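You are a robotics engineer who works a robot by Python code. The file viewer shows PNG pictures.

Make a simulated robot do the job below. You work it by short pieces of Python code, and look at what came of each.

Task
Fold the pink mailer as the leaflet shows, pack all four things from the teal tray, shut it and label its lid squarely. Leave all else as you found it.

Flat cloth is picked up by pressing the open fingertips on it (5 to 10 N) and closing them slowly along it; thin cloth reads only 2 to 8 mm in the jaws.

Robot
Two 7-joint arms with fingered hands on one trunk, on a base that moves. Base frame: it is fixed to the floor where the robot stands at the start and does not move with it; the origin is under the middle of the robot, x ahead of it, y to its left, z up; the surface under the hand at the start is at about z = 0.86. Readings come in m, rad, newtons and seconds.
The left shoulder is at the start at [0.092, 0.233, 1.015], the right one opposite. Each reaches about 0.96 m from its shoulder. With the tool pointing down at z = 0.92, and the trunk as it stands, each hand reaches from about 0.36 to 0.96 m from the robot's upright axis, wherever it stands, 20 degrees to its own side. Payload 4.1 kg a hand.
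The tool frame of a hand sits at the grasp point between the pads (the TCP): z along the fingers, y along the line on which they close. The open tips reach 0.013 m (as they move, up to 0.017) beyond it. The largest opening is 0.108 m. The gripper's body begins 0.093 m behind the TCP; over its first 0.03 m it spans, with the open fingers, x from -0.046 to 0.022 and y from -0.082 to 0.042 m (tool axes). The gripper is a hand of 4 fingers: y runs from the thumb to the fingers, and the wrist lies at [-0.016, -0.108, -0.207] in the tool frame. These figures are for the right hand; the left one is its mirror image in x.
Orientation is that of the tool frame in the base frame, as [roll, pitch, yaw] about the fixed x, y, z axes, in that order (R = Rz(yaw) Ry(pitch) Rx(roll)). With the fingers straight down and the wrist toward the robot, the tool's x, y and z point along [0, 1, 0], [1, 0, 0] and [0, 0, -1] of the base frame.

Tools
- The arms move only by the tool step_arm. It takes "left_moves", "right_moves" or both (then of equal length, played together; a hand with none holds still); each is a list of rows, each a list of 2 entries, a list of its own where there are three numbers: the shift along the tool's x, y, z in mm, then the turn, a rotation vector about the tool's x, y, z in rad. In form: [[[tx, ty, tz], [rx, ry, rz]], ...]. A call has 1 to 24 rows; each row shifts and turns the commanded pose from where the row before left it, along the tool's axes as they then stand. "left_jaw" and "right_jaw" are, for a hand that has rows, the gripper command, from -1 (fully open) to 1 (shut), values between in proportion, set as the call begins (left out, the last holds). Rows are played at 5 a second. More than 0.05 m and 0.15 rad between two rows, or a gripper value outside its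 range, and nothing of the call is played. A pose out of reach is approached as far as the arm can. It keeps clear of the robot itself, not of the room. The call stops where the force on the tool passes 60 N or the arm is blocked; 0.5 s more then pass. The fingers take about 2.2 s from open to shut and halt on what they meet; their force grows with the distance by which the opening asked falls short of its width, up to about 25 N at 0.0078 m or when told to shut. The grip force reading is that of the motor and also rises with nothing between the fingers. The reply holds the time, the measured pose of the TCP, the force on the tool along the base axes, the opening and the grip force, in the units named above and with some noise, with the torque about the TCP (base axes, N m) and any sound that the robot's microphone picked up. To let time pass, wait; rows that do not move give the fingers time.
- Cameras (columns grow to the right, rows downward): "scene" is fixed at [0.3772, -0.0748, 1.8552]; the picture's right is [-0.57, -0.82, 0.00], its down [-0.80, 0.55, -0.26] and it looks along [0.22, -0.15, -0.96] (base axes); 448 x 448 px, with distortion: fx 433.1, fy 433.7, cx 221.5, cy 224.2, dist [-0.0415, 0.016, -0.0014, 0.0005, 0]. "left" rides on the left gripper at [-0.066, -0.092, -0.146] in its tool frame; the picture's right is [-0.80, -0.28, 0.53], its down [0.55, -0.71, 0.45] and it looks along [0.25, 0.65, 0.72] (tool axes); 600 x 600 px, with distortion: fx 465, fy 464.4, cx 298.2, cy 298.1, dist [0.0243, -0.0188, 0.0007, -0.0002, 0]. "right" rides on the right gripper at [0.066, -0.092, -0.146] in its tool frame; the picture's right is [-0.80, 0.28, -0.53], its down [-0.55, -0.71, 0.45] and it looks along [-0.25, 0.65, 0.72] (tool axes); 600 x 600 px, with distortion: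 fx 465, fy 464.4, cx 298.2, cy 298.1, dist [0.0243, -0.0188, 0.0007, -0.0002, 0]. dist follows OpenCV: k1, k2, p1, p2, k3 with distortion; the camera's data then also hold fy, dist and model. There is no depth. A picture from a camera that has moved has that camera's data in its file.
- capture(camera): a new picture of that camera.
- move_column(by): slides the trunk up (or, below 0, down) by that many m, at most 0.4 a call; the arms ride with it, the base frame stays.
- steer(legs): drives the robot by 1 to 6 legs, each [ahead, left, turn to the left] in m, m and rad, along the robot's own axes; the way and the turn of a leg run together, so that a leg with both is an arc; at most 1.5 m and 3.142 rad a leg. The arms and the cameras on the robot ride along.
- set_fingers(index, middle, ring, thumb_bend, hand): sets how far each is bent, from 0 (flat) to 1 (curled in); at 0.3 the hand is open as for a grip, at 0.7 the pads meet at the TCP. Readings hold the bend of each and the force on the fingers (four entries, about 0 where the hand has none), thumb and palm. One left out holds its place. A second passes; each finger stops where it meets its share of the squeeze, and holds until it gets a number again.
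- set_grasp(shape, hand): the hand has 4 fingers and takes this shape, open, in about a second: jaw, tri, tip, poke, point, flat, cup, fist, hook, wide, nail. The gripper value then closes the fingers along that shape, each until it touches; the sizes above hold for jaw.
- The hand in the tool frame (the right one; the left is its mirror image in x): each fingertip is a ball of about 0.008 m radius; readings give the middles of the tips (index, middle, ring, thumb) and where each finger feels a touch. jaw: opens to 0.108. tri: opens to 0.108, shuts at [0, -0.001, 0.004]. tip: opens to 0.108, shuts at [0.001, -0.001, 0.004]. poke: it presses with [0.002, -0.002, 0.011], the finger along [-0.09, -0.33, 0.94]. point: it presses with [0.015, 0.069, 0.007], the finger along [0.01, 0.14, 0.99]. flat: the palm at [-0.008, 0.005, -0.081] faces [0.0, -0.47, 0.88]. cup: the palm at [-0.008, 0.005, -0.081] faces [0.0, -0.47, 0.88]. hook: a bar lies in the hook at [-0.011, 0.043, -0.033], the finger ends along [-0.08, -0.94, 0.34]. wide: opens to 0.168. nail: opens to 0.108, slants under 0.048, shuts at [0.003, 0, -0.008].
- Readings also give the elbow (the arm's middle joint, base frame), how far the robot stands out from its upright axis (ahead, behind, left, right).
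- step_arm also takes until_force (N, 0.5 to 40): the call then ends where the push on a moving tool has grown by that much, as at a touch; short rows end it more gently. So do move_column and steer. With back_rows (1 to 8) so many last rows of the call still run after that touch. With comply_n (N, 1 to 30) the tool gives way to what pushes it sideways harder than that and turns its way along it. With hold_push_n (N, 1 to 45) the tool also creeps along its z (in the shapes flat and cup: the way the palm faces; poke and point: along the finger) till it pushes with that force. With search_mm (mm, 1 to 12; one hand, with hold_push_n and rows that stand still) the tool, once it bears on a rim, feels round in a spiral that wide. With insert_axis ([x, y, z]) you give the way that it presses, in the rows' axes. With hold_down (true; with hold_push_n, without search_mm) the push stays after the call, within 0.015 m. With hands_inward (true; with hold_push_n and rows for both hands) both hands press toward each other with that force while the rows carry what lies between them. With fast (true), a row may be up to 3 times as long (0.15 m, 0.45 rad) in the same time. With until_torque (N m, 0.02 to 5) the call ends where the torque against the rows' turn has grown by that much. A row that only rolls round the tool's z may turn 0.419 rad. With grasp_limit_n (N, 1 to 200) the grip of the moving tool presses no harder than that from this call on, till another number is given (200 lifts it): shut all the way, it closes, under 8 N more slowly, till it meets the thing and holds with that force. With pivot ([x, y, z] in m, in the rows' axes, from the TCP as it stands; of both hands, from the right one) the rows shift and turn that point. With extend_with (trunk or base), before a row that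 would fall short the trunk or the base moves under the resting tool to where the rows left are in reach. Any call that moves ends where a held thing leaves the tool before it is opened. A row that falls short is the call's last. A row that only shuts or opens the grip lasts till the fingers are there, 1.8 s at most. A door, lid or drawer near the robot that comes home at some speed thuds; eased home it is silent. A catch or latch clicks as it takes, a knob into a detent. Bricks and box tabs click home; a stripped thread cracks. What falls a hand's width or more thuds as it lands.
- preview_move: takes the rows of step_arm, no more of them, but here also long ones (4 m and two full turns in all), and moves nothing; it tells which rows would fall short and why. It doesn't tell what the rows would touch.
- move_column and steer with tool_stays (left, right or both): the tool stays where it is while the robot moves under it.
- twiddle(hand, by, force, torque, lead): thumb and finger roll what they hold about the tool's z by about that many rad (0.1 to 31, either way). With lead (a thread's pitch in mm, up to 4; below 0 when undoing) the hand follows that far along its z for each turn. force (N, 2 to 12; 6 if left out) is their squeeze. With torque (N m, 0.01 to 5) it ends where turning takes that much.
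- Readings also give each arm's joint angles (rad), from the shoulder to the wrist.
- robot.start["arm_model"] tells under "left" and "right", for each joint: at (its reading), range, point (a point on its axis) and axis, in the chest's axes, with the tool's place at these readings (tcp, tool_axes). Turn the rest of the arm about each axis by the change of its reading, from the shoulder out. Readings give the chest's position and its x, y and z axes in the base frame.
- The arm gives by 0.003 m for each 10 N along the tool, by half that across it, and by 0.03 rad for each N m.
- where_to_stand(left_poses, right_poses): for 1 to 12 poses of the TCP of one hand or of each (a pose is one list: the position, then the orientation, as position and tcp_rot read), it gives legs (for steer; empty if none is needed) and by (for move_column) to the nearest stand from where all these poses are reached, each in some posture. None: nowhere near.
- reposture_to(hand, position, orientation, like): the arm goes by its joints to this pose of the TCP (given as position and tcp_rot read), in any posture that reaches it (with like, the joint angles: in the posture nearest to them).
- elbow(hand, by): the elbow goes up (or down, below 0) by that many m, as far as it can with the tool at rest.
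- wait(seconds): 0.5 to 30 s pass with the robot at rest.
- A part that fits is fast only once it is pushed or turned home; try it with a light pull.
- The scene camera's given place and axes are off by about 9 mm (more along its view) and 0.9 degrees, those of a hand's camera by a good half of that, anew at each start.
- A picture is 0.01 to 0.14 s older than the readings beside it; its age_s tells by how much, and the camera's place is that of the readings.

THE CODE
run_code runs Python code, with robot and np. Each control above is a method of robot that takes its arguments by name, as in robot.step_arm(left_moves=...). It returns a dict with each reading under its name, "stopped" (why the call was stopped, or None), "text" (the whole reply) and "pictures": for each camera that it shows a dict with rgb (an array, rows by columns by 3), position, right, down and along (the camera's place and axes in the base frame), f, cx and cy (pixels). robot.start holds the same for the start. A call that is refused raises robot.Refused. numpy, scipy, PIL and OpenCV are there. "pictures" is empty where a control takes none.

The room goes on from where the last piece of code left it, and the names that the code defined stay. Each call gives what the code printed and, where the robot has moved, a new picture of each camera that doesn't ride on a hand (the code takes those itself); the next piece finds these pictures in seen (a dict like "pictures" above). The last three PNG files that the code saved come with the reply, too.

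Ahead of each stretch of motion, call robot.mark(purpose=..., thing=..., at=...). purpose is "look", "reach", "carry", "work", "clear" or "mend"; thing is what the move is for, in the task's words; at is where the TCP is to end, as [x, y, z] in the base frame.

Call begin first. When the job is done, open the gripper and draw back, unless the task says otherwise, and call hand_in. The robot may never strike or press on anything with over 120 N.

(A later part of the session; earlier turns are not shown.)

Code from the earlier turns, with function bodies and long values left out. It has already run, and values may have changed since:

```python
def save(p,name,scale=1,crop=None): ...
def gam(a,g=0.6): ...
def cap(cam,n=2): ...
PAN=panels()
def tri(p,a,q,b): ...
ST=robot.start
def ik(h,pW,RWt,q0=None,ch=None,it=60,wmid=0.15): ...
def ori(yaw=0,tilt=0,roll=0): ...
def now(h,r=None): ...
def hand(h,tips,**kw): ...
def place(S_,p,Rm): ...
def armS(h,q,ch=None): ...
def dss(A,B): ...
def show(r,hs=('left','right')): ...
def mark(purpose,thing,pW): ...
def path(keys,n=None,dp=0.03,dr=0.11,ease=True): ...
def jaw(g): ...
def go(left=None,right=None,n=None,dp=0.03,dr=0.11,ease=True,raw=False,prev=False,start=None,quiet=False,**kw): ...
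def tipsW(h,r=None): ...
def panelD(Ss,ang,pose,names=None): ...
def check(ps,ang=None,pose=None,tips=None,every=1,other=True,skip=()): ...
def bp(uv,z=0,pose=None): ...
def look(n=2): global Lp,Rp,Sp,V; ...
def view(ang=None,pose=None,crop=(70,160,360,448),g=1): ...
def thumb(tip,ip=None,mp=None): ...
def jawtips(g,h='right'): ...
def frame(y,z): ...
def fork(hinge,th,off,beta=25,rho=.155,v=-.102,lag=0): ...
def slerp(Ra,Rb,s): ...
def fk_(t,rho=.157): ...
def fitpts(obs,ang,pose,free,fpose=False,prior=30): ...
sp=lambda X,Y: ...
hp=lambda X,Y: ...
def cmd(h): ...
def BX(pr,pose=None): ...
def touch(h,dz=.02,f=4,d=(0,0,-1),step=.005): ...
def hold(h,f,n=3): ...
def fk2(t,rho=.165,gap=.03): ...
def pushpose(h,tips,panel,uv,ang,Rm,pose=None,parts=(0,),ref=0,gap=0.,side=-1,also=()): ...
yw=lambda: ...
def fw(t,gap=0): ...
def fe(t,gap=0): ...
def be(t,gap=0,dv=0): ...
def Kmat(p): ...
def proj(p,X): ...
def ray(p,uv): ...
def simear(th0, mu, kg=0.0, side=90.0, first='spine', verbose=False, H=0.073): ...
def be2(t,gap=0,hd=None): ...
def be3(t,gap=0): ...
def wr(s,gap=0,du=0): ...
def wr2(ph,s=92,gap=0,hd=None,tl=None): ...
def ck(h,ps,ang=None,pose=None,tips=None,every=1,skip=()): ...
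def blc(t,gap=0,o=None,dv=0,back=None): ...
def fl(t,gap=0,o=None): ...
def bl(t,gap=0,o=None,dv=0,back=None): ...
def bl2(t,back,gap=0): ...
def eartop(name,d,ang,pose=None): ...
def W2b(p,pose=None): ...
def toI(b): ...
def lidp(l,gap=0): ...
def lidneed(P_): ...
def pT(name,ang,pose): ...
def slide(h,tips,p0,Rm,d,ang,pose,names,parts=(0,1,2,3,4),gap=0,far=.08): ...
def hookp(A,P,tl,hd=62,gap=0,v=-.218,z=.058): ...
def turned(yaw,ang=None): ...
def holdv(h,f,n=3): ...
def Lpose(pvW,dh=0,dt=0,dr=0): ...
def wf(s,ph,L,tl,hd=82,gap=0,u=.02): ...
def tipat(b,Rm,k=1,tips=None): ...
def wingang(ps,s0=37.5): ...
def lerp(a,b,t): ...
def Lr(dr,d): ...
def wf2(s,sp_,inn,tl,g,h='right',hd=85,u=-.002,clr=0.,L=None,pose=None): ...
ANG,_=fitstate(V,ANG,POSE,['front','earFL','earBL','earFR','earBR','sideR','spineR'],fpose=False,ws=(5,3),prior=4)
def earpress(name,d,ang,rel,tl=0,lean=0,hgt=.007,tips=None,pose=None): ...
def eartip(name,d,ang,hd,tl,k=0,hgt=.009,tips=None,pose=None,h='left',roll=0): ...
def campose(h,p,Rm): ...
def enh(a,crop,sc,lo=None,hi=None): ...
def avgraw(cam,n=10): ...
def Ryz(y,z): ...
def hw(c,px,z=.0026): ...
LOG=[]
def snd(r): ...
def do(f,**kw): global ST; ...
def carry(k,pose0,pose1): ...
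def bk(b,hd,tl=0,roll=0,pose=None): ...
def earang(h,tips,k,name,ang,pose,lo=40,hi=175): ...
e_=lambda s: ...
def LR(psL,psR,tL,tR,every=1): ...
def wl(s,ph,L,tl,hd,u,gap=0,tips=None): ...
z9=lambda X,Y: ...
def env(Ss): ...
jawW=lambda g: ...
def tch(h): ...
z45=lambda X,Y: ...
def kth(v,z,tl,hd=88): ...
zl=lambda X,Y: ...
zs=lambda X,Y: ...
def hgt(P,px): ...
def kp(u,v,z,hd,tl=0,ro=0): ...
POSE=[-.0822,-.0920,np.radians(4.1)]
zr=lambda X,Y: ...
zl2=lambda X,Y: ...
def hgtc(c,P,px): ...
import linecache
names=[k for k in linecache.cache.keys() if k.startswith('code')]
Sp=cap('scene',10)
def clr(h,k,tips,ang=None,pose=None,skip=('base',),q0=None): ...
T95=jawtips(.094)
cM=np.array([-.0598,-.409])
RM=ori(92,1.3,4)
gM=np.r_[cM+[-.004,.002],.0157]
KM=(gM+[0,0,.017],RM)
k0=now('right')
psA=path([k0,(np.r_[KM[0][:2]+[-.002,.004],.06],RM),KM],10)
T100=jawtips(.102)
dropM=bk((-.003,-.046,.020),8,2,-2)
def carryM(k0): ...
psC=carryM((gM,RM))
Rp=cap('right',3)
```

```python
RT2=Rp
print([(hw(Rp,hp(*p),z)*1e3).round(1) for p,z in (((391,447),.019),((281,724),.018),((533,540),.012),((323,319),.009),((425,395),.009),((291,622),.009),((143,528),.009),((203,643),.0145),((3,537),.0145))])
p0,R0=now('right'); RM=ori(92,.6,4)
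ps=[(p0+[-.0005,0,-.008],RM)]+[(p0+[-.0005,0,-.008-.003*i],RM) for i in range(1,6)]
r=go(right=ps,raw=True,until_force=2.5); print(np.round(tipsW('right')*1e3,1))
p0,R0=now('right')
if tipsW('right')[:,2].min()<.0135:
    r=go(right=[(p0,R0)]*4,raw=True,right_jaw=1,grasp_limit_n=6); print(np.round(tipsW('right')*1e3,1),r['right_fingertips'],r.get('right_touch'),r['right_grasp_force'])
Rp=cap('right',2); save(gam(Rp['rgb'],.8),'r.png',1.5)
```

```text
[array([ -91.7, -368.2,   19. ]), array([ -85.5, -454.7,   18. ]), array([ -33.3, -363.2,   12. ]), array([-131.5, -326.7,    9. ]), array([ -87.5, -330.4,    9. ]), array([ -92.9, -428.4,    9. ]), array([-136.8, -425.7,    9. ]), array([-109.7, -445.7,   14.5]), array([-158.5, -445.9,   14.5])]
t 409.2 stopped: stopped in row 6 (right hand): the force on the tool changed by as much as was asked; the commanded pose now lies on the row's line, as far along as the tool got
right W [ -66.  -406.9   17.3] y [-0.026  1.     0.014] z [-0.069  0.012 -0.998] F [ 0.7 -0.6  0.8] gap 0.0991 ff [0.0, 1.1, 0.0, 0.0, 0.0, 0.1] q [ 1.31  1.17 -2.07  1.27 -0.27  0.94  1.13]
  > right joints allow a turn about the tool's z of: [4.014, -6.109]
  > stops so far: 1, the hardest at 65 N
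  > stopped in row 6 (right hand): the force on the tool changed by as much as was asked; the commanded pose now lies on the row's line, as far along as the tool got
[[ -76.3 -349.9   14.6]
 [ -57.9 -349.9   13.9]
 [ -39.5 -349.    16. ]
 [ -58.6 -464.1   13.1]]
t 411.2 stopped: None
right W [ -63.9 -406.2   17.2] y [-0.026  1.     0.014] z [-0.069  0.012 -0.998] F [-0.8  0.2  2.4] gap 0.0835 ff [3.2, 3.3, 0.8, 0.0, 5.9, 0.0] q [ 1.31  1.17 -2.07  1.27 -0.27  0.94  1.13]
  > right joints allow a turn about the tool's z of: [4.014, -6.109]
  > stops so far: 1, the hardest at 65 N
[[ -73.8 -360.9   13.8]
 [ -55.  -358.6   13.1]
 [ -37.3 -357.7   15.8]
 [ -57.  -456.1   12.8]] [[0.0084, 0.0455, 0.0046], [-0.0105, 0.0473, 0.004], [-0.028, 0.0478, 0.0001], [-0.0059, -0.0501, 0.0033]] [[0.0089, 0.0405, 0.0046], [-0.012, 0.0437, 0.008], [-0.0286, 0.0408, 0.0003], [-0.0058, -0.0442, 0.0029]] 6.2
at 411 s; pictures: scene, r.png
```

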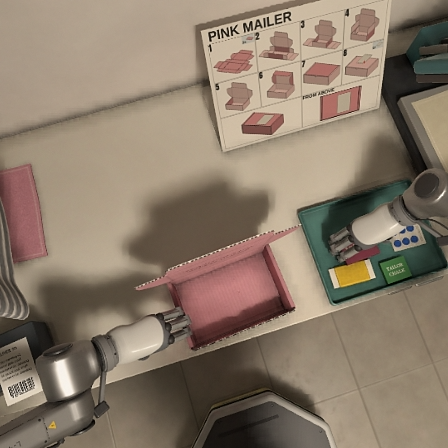

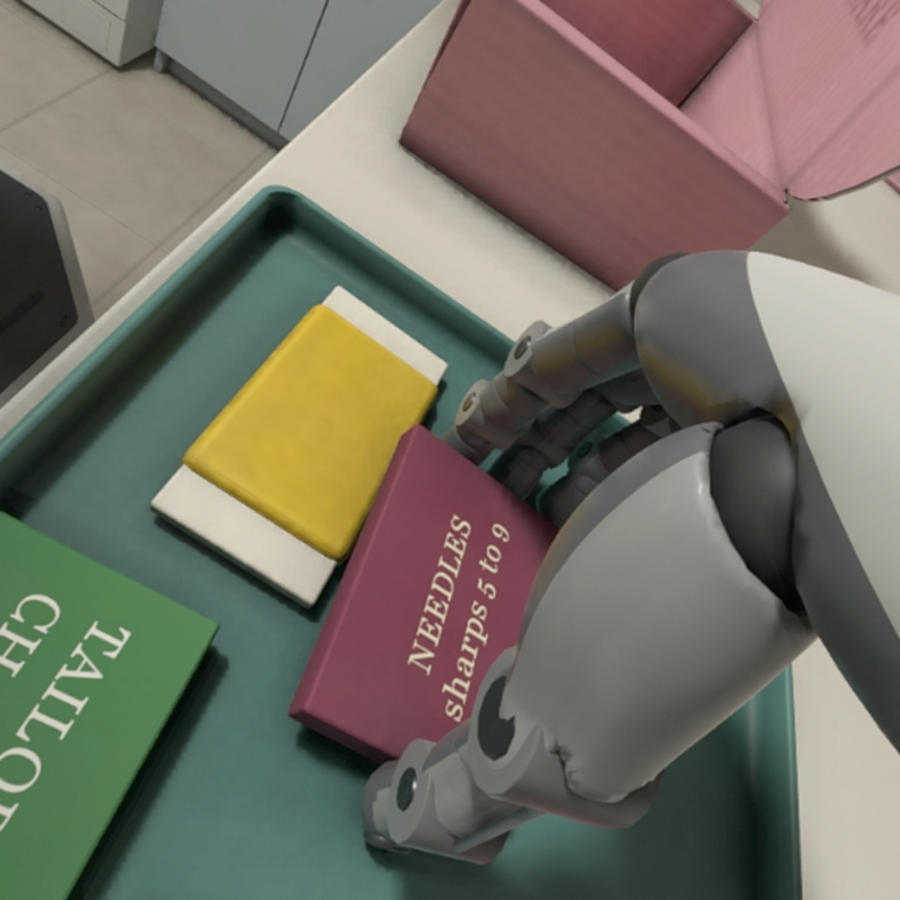

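```python
def itemS(k,corners,r_=.002):
    "item corners (W) -> spheres along its edges in the tool frame"
    C=np.array(corners); P=np.concatenate([np.linspace(C[i],C[(i+1)%len(C)],8) for i in range(len(C))]); return np.c_[(P-k[0])@k[1],np.full(len(P),r_)]
def mc(h,ps,tips,item=None,ang=None,pose=None,skip=('base',),thr=.012):
    ang=ANG if ang is None else ang; pose=POSE if pose is None else pose; o='left' if h=='right' else 'right'
    q=ST[h+'_joint angles']; Hs,tg=hand(h,tips); Ao=np.r_[place(hand(o,ST[o+'_fingertips'])[0],*now(o)),armS(o,ST[o+'_joint angles'])]; out=[]; m=1
    for i,k in enumerate(ps):
        q=ik(h,*k,q,it=14,wmid=.06)[0]; t=''
        for nm,A in (('hand',place(Hs,*k)),('arm',armS(h,q)))+((('item',place(item,*k)),) if item is not None else ()):
            d=panelD(A,ang[i] if isinstance(ang,list) else ang,pose,[n for n in PAN if n not in skip]); d['other']=dss(A,Ao); e2=env(A); d.update({n:e2[n] for n in('leaf','cloth','disp')})
            kk=min(d,key=d.get); m=min(m,d[kk])
            if d[kk]<thr: t+=' %s:%s %.0f'%(nm,kk,d[kk]*1e3)
        if t: out.append('%d%s'%(i,t))
    print('; '.join(out) or 'all clear'); return m
k0=now('right')
itM=itemS(k0,[(-.092,-.368,.015),(-.033,-.363,.008),(-.026,-.449,.008),(-.0855,-.4547,.015)])
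dropM=bk((-.005,-.046,.0175),8,1,-2.5)
keys=[k0,(k0[0]+[0,0,.03],k0[1]),kp(-.072,-.385,.095,72,4),kp(-.09,-.29,.118,42,10),bk((-.012,-.09,.114),14,7),bk((-.007,-.05,.075),8,3,-1),(dropM[0]+[0,0,.005],dropM[1])]
psC=path(keys,22); print(mc('right',psC,ST['right_fingertips'],itM))
print((np.array([W2b(p) for p in place(itM,*dropM)[::8,:3]])*1e3).round(1)); print((np.array([W2b(p) for p in np.array(ST['right_fingertips'])@dropM[1].T+dropM[0]])*1e3).round(1))
go(right=psC,raw=True,prev=True);
```

```text
17 item:spineR 10; 18 hand:lid 11; 19 hand:lid 11; 20 hand:lid 11; 21 hand:back 10
0.009697080635436993
[[ 29.9 -14.2  12.4]
 [ 41.6 -72.7  12.1]
 [-43.1 -89.3  12.3]
 [-55.5 -30.4  12.6]]
[[ 39.  -31.5  13.3]
 [ 43.4 -49.9  14.8]
 [ 46.2 -67.   19.5]
 [-53.7 -59.   13.6]]
22 rows every row is in reach
right fingertips at the last pose, as now bent (base frame): [[0.48, -0.186, 0.877], [0.479, -0.205, 0.879], [0.479, -0.223, 0.884], [0.383, -0.193, 0.878]]
at 411 s; pictures: scene
```

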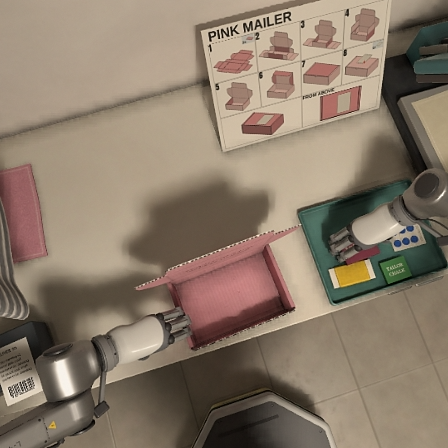

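```python
dropM=bk((-.005,-.041,.0170),1,1,-2.5)
keys=[k0,(k0[0]+[0,0,.03],k0[1]),kp(-.072,-.385,.095,72,4),kp(-.09,-.29,.119,41,10),bk((-.012,-.085,.116),10,7),bk((-.007,-.045,.075),1,3,-1),dropM]
psC=path(keys,23); m=mc('right',psC,ST['right_fingertips'],itM)
if m>.006:
    mark('carry','magenta needle packet',dropM[0])
    r=go(right=psC,raw=True); print(r['right_fingertips'],r.get('right_touch'))
    look(2); view()
```

```text
20 hand:lid 12; 21 hand:lid 11; 22 hand:back 11
t 417.0 stopped: None
right W [ -85.8 -133.8   16.6] y [0.995 0.094 0.018] z [ 0.022 -0.046 -0.999] F [ 0.   0.2 -0.5] gap 0.0794 ff [3.2, 1.8, 0.8, 0.0, 5.8, 0.1] q [ 1.54  0.73 -2.16  2.13  0.37 -1.12  2.19]
  > right joints allow a turn about the tool's z of: [1.396, -6.283]
  > stops so far: 1, the hardest at 65 N
[[0.0083, 0.046, 0.0044], [-0.0105, 0.0473, 0.004], [-0.0283, 0.0473, -0.0006], [-0.0063, -0.0503, 0.002]] [[0.0093, 0.0411, 0.0042], [-0.0101, 0.0415, 0.0039], [-0.0273, 0.0411, 0.0007], [-0.0065, -0.044, 0.0021]]
at 417 s; pictures: scene, l.png, r.png, s.png
```

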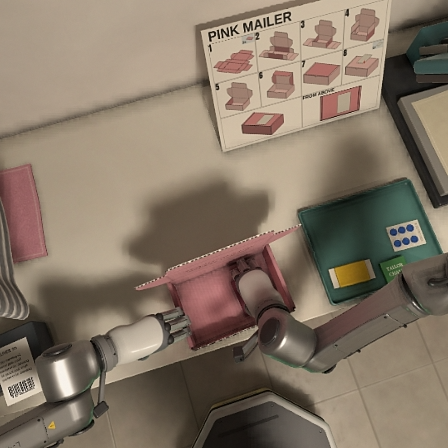

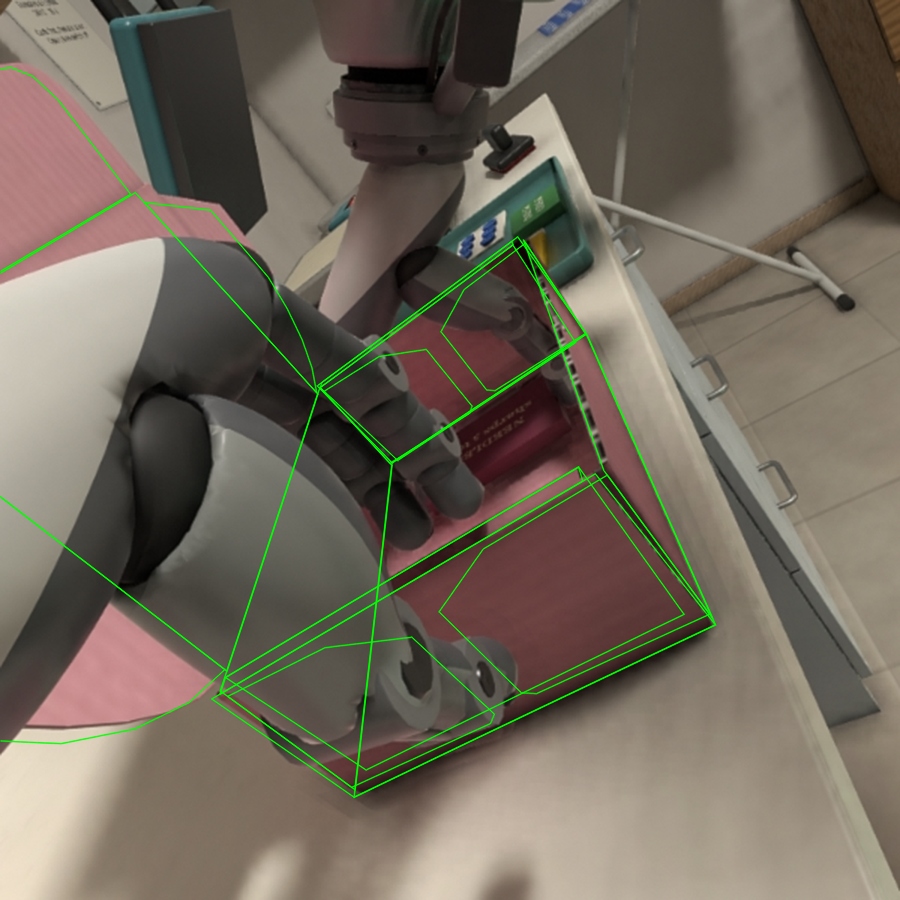

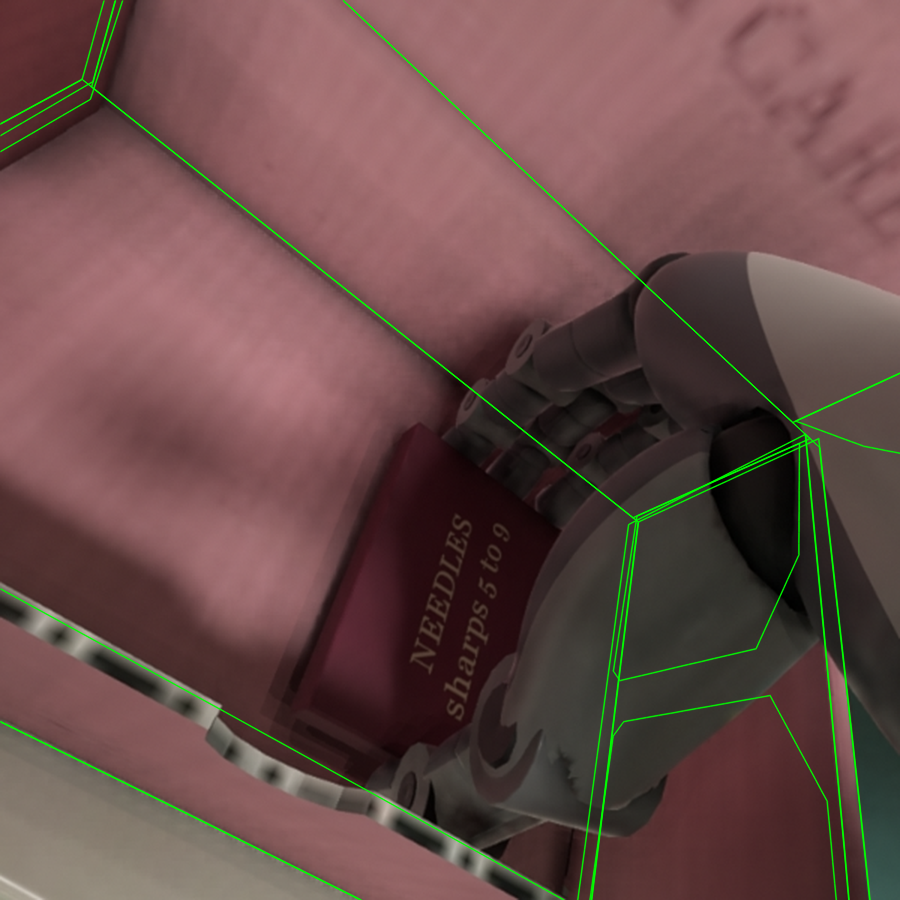

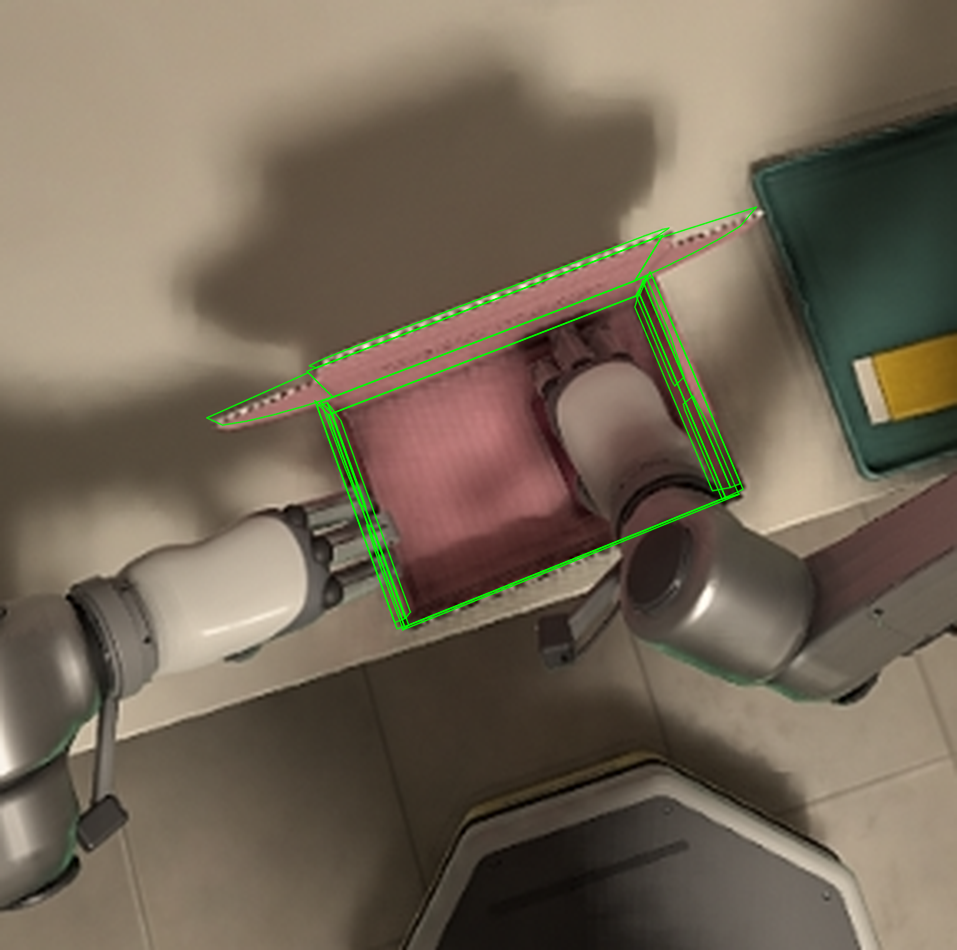

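```python
n_=0
for t in LOG:
    for h in ('left','right'):
        if h+'_shape: nail' in t:
            L_=[l for l in t.split('\n') if l.startswith(('time',h+'_position',h+'_tcp_rot',h+'_finger_gap',h+'_fingertips',h+'_touch',h+'_bend',h+'_finger forces',h+'_force'))]
            if n_<14: print(' | '.join(l.replace(h+'_','') for l in L_))
            n_+=1
print(n_)
```

```text
0
at 417 s; pictures: none, as the robot has not moved
```

```python
print(len(LOG))
import collections
print(collections.Counter(l for t in LOG for l in t.split('\n') if '_shape' in l))
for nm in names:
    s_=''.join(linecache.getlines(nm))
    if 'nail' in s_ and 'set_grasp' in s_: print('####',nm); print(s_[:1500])
```

```text
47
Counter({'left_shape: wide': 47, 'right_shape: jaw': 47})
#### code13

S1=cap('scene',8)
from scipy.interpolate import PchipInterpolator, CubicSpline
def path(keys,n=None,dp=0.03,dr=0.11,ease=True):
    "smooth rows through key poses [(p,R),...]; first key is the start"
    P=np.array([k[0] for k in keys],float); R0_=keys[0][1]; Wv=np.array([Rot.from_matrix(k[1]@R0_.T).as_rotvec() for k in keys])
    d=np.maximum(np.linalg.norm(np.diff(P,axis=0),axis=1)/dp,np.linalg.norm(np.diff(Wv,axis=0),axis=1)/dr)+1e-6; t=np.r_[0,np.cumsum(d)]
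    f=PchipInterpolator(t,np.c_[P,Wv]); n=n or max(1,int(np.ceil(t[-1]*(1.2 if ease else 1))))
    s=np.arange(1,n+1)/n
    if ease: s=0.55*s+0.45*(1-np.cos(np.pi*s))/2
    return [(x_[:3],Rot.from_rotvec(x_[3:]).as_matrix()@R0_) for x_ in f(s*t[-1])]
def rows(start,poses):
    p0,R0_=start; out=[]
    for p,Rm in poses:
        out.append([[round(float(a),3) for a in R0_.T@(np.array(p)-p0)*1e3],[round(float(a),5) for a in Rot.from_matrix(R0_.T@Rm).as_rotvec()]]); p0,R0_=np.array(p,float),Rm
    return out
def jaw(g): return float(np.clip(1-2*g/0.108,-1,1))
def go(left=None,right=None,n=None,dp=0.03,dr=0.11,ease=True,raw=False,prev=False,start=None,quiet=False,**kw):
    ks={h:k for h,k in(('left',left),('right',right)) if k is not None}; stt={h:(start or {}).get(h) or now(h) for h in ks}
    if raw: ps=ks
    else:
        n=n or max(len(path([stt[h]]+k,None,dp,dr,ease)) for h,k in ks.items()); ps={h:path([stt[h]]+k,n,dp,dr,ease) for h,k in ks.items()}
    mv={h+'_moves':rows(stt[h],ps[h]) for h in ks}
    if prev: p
at 417 s; pictures: none, as the robot has not moved
```

```python
k0=now('right'); cY=np.array([-.1122,-.378]); RY=ori(-3,.8,4); gY=np.r_[cY+[.002,.004],.0172]
KY=(gY+[.006,0,.038],RY)
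keys=[k0,(k0[0]+[-.001,0,.035],k0[1]),bk((-.012,-.05,.092),0,7,-1),bk((-.025,-.13,.108),-3,10,0),kp(-.10,-.32,.092,-2,6,2),KY]
psA=[k0]*2+path(keys,17); m=mc('right',psA,jawtips(.091)); go(right=psA,raw=True,prev=True)
if m>.004:
    mark('clear','magenta needle packet',psA[6][0])
    r=go(right=psA[:2],raw=True,right_jaw=jaw(.090),quiet=True)
    mark('reach','yellow tape',gY)
    r=go(right=psA[2:],raw=True,start={'right':psA[1]}); print(np.round(tipsW('right')*1e3,1))
    look(3); view(); save(gam(Rp['rgb'],.8),'r.png',1.5)
```

```text
0 hand:front 8; 1 hand:front 8; 2 hand:front 9; 3 hand:front 8; 4 hand:front 8; 5 hand:front 7; 6 hand:front 9; 7 hand:front 11
19 rows every row is in reach
right fingertips at the last pose, as now bent (base frame): [[0.393, -0.418, 0.912], [0.388, -0.436, 0.911], [0.381, -0.453, 0.914], [0.298, -0.399, 0.912]]
t 422.9 stopped: None
right W [-104.7 -373.9   52.3] y [ 0.998 -0.054  0.014] z [ 0.017  0.069 -0.997] F [-0.8  0.4  1. ] gap 0.0888 ff [0.0, 0.1, 0.0, 0.1, 0.0, 0.0] q [ 1.37  1.42 -2.15  2.22  0.12 -0.75  2.04]
  > right joints allow a turn about the tool's z of: [1.571, -6.283]
  > stops so far: 1, the hardest at 65 N
[[ -51.7 -367.4   48.9]
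 [ -53.4 -386.3   47.8]
 [ -53.5 -404.4   50.7]
 [-158.6 -376.9   49.2]]
at 423 s; pictures: scene, l.png, s.png, r.png
```

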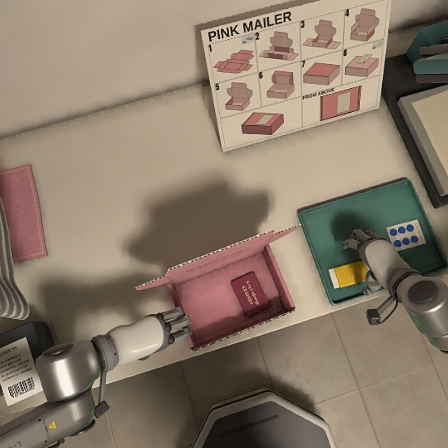

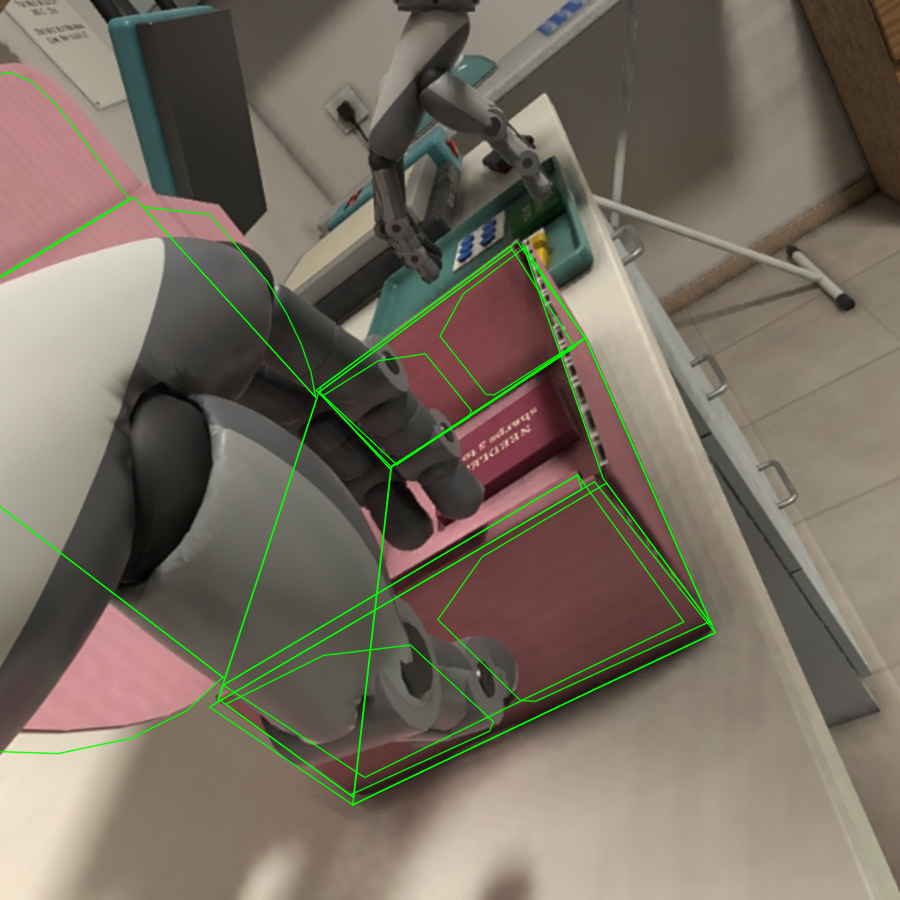

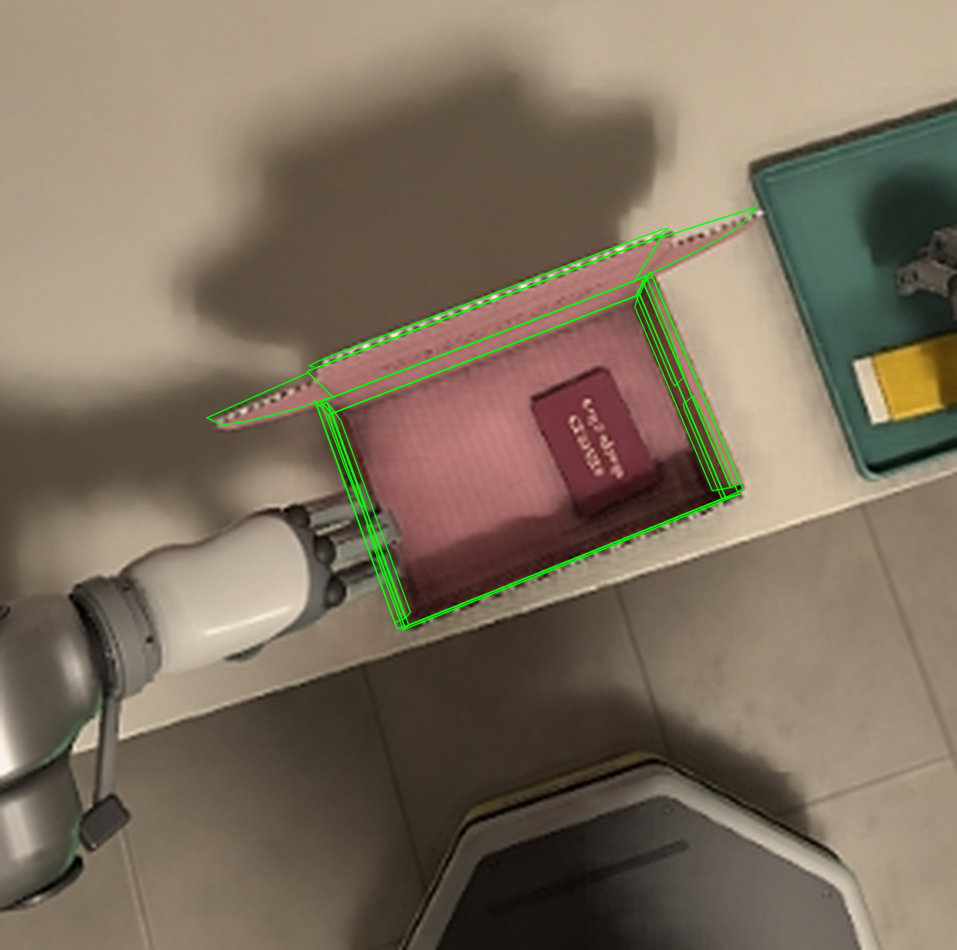

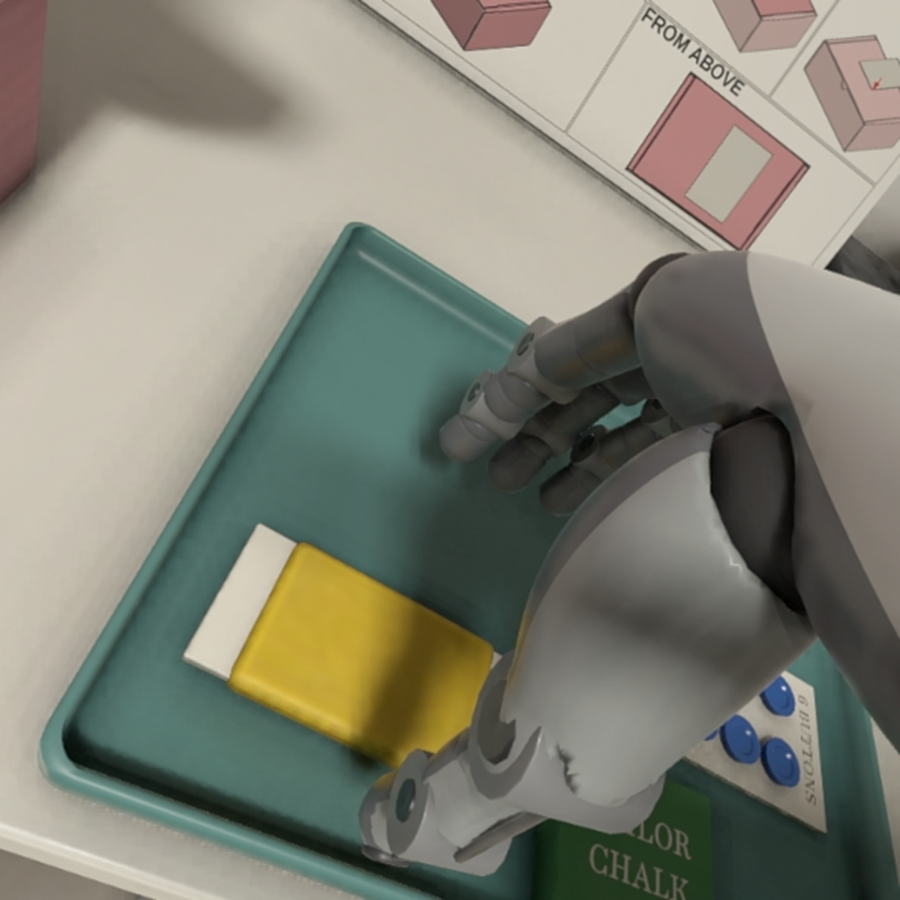

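```python
RT3=Rp
for nm,a,b in (('BL',(259,523),(425,395)),('FL',(183,657),(323,319)),('wBL',(303,545),(414,414)),('wFL',(232,680),(303,339))):
    P,e=tri(RT3,hp(*a),RT2,hp(*b)); print(nm,(P*1e3).round(1),round(e*1e3,1),(hw(RT3,hp(*a),.009)*1e3).round(1))
print('rim',[(hw(RT3,hp(*p),.022)*1e3).round(1) for p in((80,770),(380,872))], 'card',[(hw(RT3,hp(*p),z)*1e3).round(1) for p,z in(((826,832),.006),((813,685),.006),((690,760),.006),((778,694),.01),((740,738),.01),((780,761),.01))],'green',(hw(RT3,hp(709,797),.0145)*1e3).round(1))
print('magenta',[(W2b(hw(Sp,sp(*p),.009))*1e3).round() for p in((531,396),(606,366),(658,478),(583,514))])
kg=(gY,RY); itY=itemS(kg,[(-.1335,-.3267,.005),(-.0865,-.3304,.005),(-.092,-.4284,.005),(-.138,-.4257,.005)])
dropY=bk((.012,.034,.022),0,0,4)
def carryY(k0,n=17):
    keys=[k0,(k0[0]+[.003,.002,.032],k0[1]),kp(-.10,-.31,.098,-2,5,4),bk((-.012,-.11,.108),-1,7,4),bk((.0,-.02,.085),0,4,4),bk((.01,.028,.045),0,1,4),dropY]
    return path(keys,n)
psC=carryY(kg); print(mc('right',psC,jawtips(.047),itY),np.linalg.norm(np.diff([p[0] for p in psC],axis=0),axis=1).max())
print((np.array([W2b(p) for p in place(itY,*dropY)[::8,:3]])*1e3).round(1))
```

```text
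BL [ -86.8 -327.     5.9] 0.5 [ -88.2 -326.7    9. ]
FL [-132.1 -324.4    6.5] 0.9 [-133.4 -324.3    9. ]
wBL [ -88.3 -341.7    9.2] 0.5 [ -88.5 -341.8    9. ]
wFL [-133.2 -338.7    7.4] 0.5 [-134.  -338.5    9. ]
rim [array([-167.3, -314.7,   22. ]), array([-166., -388.,   22.])] card [array([ -99.3, -571.2,    6. ]), array([ -38.7, -574.6,    6. ]), array([ -96.6, -502.7,    6. ]), array([ -54.9, -547. ,   10. ]), array([ -81.5, -524. ,   10. ]), array([ -82.8, -544.6,   10. ])] green [-110.3 -502.8   14.5]
magenta [array([ 36., -19.,   9.]), array([ 36., -75.,   9.]), array([-48., -78.,   9.]), array([-51., -22.,   9.])]
10 item:spineR 8; 12 hand:lid 9; 13 hand:lid 5; 14 hand:lid 2; 15 hand:lid -0; 16 hand:back -1
-0.0012858121366124912 0.030381715301415126
[[-14.   80.   10.2]
 [ 33.2  78.8   9.5]
 [ 32.9 -19.4   9.5]
 [-13.2 -19.1  10.1]]
at 423 s; pictures: none, as the robot has not moved
```

```python
cY=np.array([-.1128,-.376]); gY=np.r_[cY+[.0012,.004],.0172]
k0=now('right'); ps=path([k0,(gY+[.003,0,.022],RY),(gY+[0,0,.009],RY)],6)
r=go(right=ps,raw=True,right_jaw=jaw(.057)); print(np.round(tipsW('right')*1e3,1))
t_=tipsW('right')
if t_[3,0]>-.153 and t_[3,0]<-.145:
    p0=ps[-1][0]
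    r=go(right=[(p0+[0,0,-.003*i],RY) for i in range(1,6)],raw=True,start={'right':ps[-1]},until_force=2.5); print(np.round(tipsW('right')*1e3,1),r['right_fingertips'],r.get('right_touch'))
Rp=cap('right',2); save(gam(Rp['rgb'],.8),'r.png',1.5)
```

```text
t 424.5 stopped: None
right W [-111.3 -371.5   29.1] y [ 0.998 -0.054  0.014] z [ 0.017  0.069 -0.997] F [-0.5 -0.5 -0.9] gap 0.0576 ff [0.0, 0.1, 0.0, 0.0, 0.1, 0.1] q [ 1.33  1.39 -2.16  2.19  0.05 -0.76  2.09]
  > right joints allow a turn about the tool's z of: [1.571, -6.283]
  > stops so far: 1, the hardest at 65 N
[[ -75.6 -364.3   26.3]
 [ -74.8 -382.6   25.3]
 [ -75.2 -401.5   27.3]
 [-148.9 -373.6   24.7]]
t 426.3 stopped: stopped in row 5 (right hand): the force on the tool changed by as much as was asked; the commanded pose now lies on the row's line, as far along as the tool got
right W [-109.3 -373.8   16.9] y [ 0.998 -0.054  0.016] z [ 0.019  0.069 -0.997] F [ 0.1  0.6 -0.4] gap 0.0574 ff [0.1, 0.5, 0.0, 0.0, 0.0, 0.0] q [ 1.3   1.37 -2.14  2.16  0.02 -0.75  2.11]
  > right joints allow a turn about the tool's z of: [1.571, -6.283]
  > stops so far: 1, the hardest at 65 N
  > stopped in row 5 (right hand): the force on the tool changed by as much as was asked; the commanded pose now lies on the row's line, as far along as the tool got
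[[ -73.6 -366.7   14.2]
 [ -73.6 -386.    12.8]
 [ -73.3 -403.8   15.2]
 [-146.9 -375.9   12.4]] [[0.0088, 0.0352, 0.0039], [-0.0106, 0.0363, 0.0039], [-0.0281, 0.0376, 0.0003], [-0.0044, -0.0375, 0.0036]] [None, [-0.0142, 0.0355, 0.013], None, None]
at 426 s; pictures: scene, r.png
```

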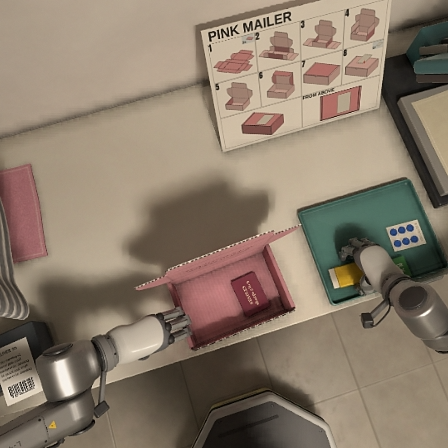

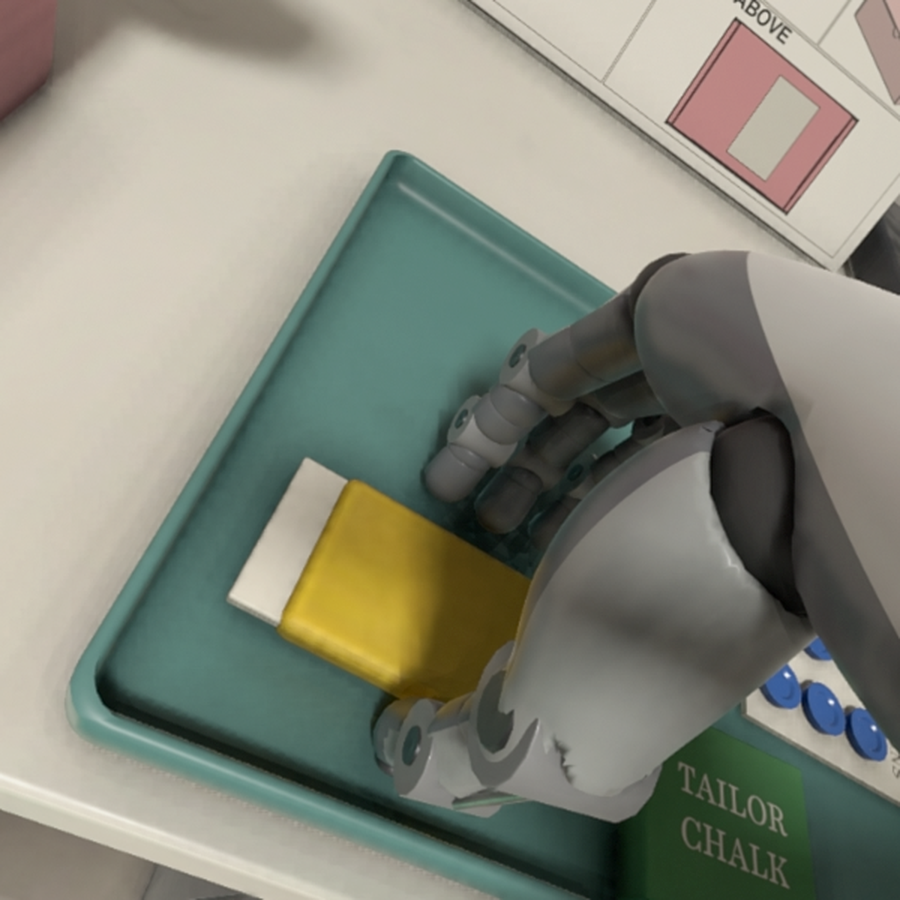

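```python
r=do(robot.step_arm,right_moves=[[[0,0,0],[0,0,0]]]*4,right_jaw=1,grasp_limit_n=3,hold_push_n=2.5); show(r,('right',))
print(np.round(tipsW('right')*1e3,1),r['right_fingertips'],r.get('right_touch'),r['right_grasp_force'])
Rp=cap('right',2); save(gam(Rp['rgb'],.8),'r.png',1.5)
dropY=bk((-.001,.036,.021),0,3,4)
def carryY(k0,n=15):
    keys=[k0,(k0[0]+[.002,.001,.03],k0[1]),kp(-.10,-.305,.10,-2,5,4),bk((-.014,-.11,.111),-1,7,4),bk((-.006,-.02,.085),0,5,4),bk((-.002,.03,.045),0,3,4),dropY]
    return path(keys,n)
k0=now('right'); itY=itemS(k0,[(-.1335,-.3245,.005),(-.0875,-.327,.005),(-.092,-.4284,.005),(-.138,-.4257,.005)])
psC=carryY(k0); print(mc('right',psC,jawtips(.05),itY),np.linalg.norm(np.diff([p[0] for p in psC],axis=0),axis=1).max())
print((np.array([W2b(p) for p in place(itY,*dropY)[::8,:3]])*1e3).round(1))
```

```text
t 428.1 stopped: None
right W [-111.1 -373.7   16.9] y [ 0.998 -0.054  0.014] z [ 0.017  0.069 -0.997] F [-0.6 -0.2  2.6] gap 0.0432 ff [1.4, 1.5, 0.8, 0.0, 3.8, 0.1] q [ 1.3   1.37 -2.14  2.16  0.02 -0.76  2.11]
  > right joints allow a turn about the tool's z of: [1.571, -6.283]
  > stops so far: 1, the hardest at 65 N
[[ -82.3 -366.    12.9]
 [ -82.3 -385.    12.8]
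 [ -85.2 -402.4   14. ]
 [-143.6 -374.6   13.8]] [[0.0089, 0.0283, 0.005], [-0.01, 0.0293, 0.0038], [-0.0274, 0.0274, 0.0014], [-0.0028, -0.0324, 0.0025]] [[0.0093, 0.0224, 0.0056], [-0.0117, 0.0248, 0.0085], [-0.0282, 0.0219, 0.0017], [-0.0023, -0.0283, 0.0048]] 3.1
9 item:spineR 10
0.010232090887393257 0.03438906457667988
[[-25.3  84.    8.1]
 [ 20.7  83.8   9.9]
 [ 21.3 -17.7  10. ]
 [-24.8 -17.3   8.2]]
at 428 s; pictures: scene, r.png
```

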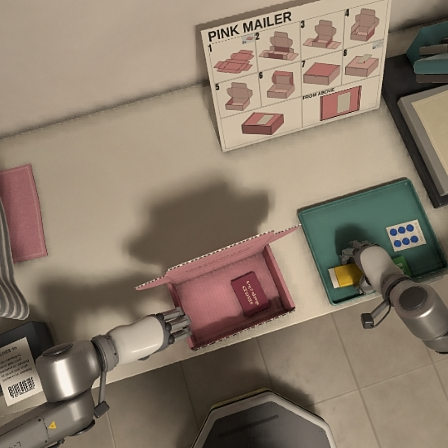

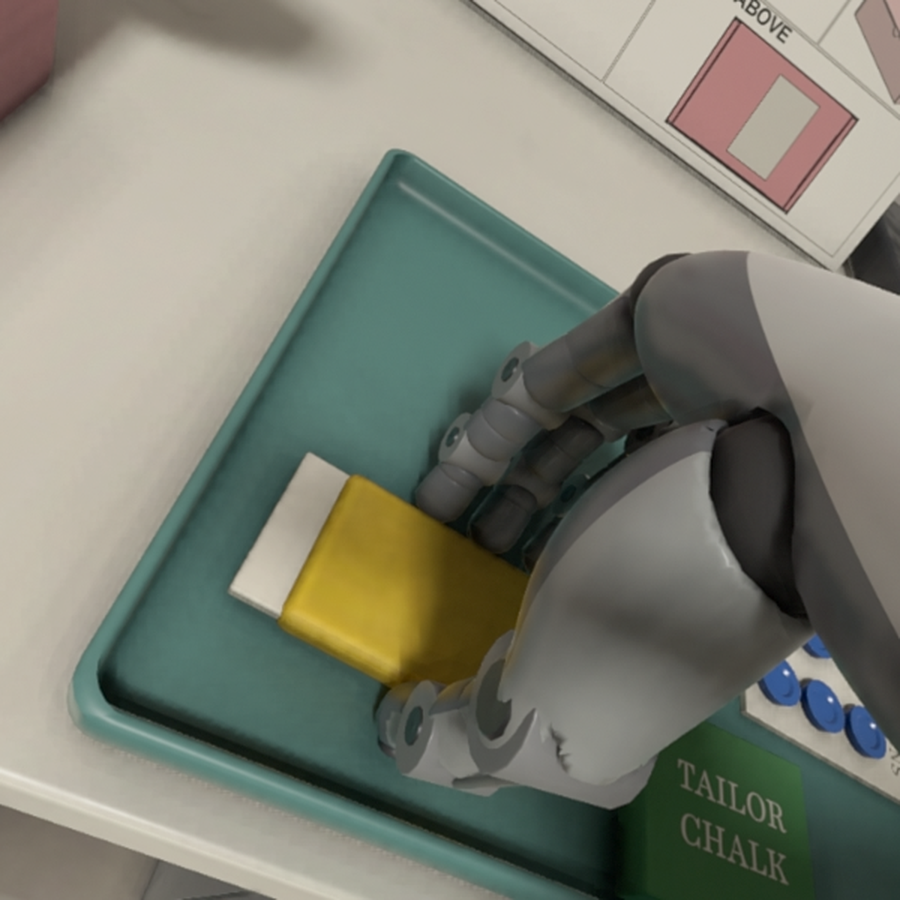

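```python
mark('carry','yellow tape',dropY[0])
r=go(right=psC,raw=True); print(r['right_fingertips'],r.get('right_touch'))
look(2); view()
```

```text
t 431.5 stopped: None
right W [-83.7 -54.3  21.4] y [0.996 0.068 0.054] z [ 0.049  0.074 -0.996] F [-0.4  0.6 -0.1] gap 0.0431 ff [1.4, 0.7, 0.6, 0.0, 2.8, 0.1] q [ 1.45  0.61 -2.01  2.06  0.37 -1.19  2.23]
  > right joints allow a turn about the tool's z of: [1.047, -4.189]
  > stops so far: 1, the hardest at 65 N
[[0.0089, 0.0283, 0.005], [-0.01, 0.0293, 0.0038], [-0.0274, 0.0274, 0.0014], [-0.0028, -0.0324, 0.0025]] [[0.0096, 0.022, 0.005], [-0.0093, 0.0219, 0.0044], [-0.0276, 0.0215, 0.0022], [-0.003, -0.0258, 0.004]]
at 431 s; pictures: scene, l.png, r.png, s.png
```

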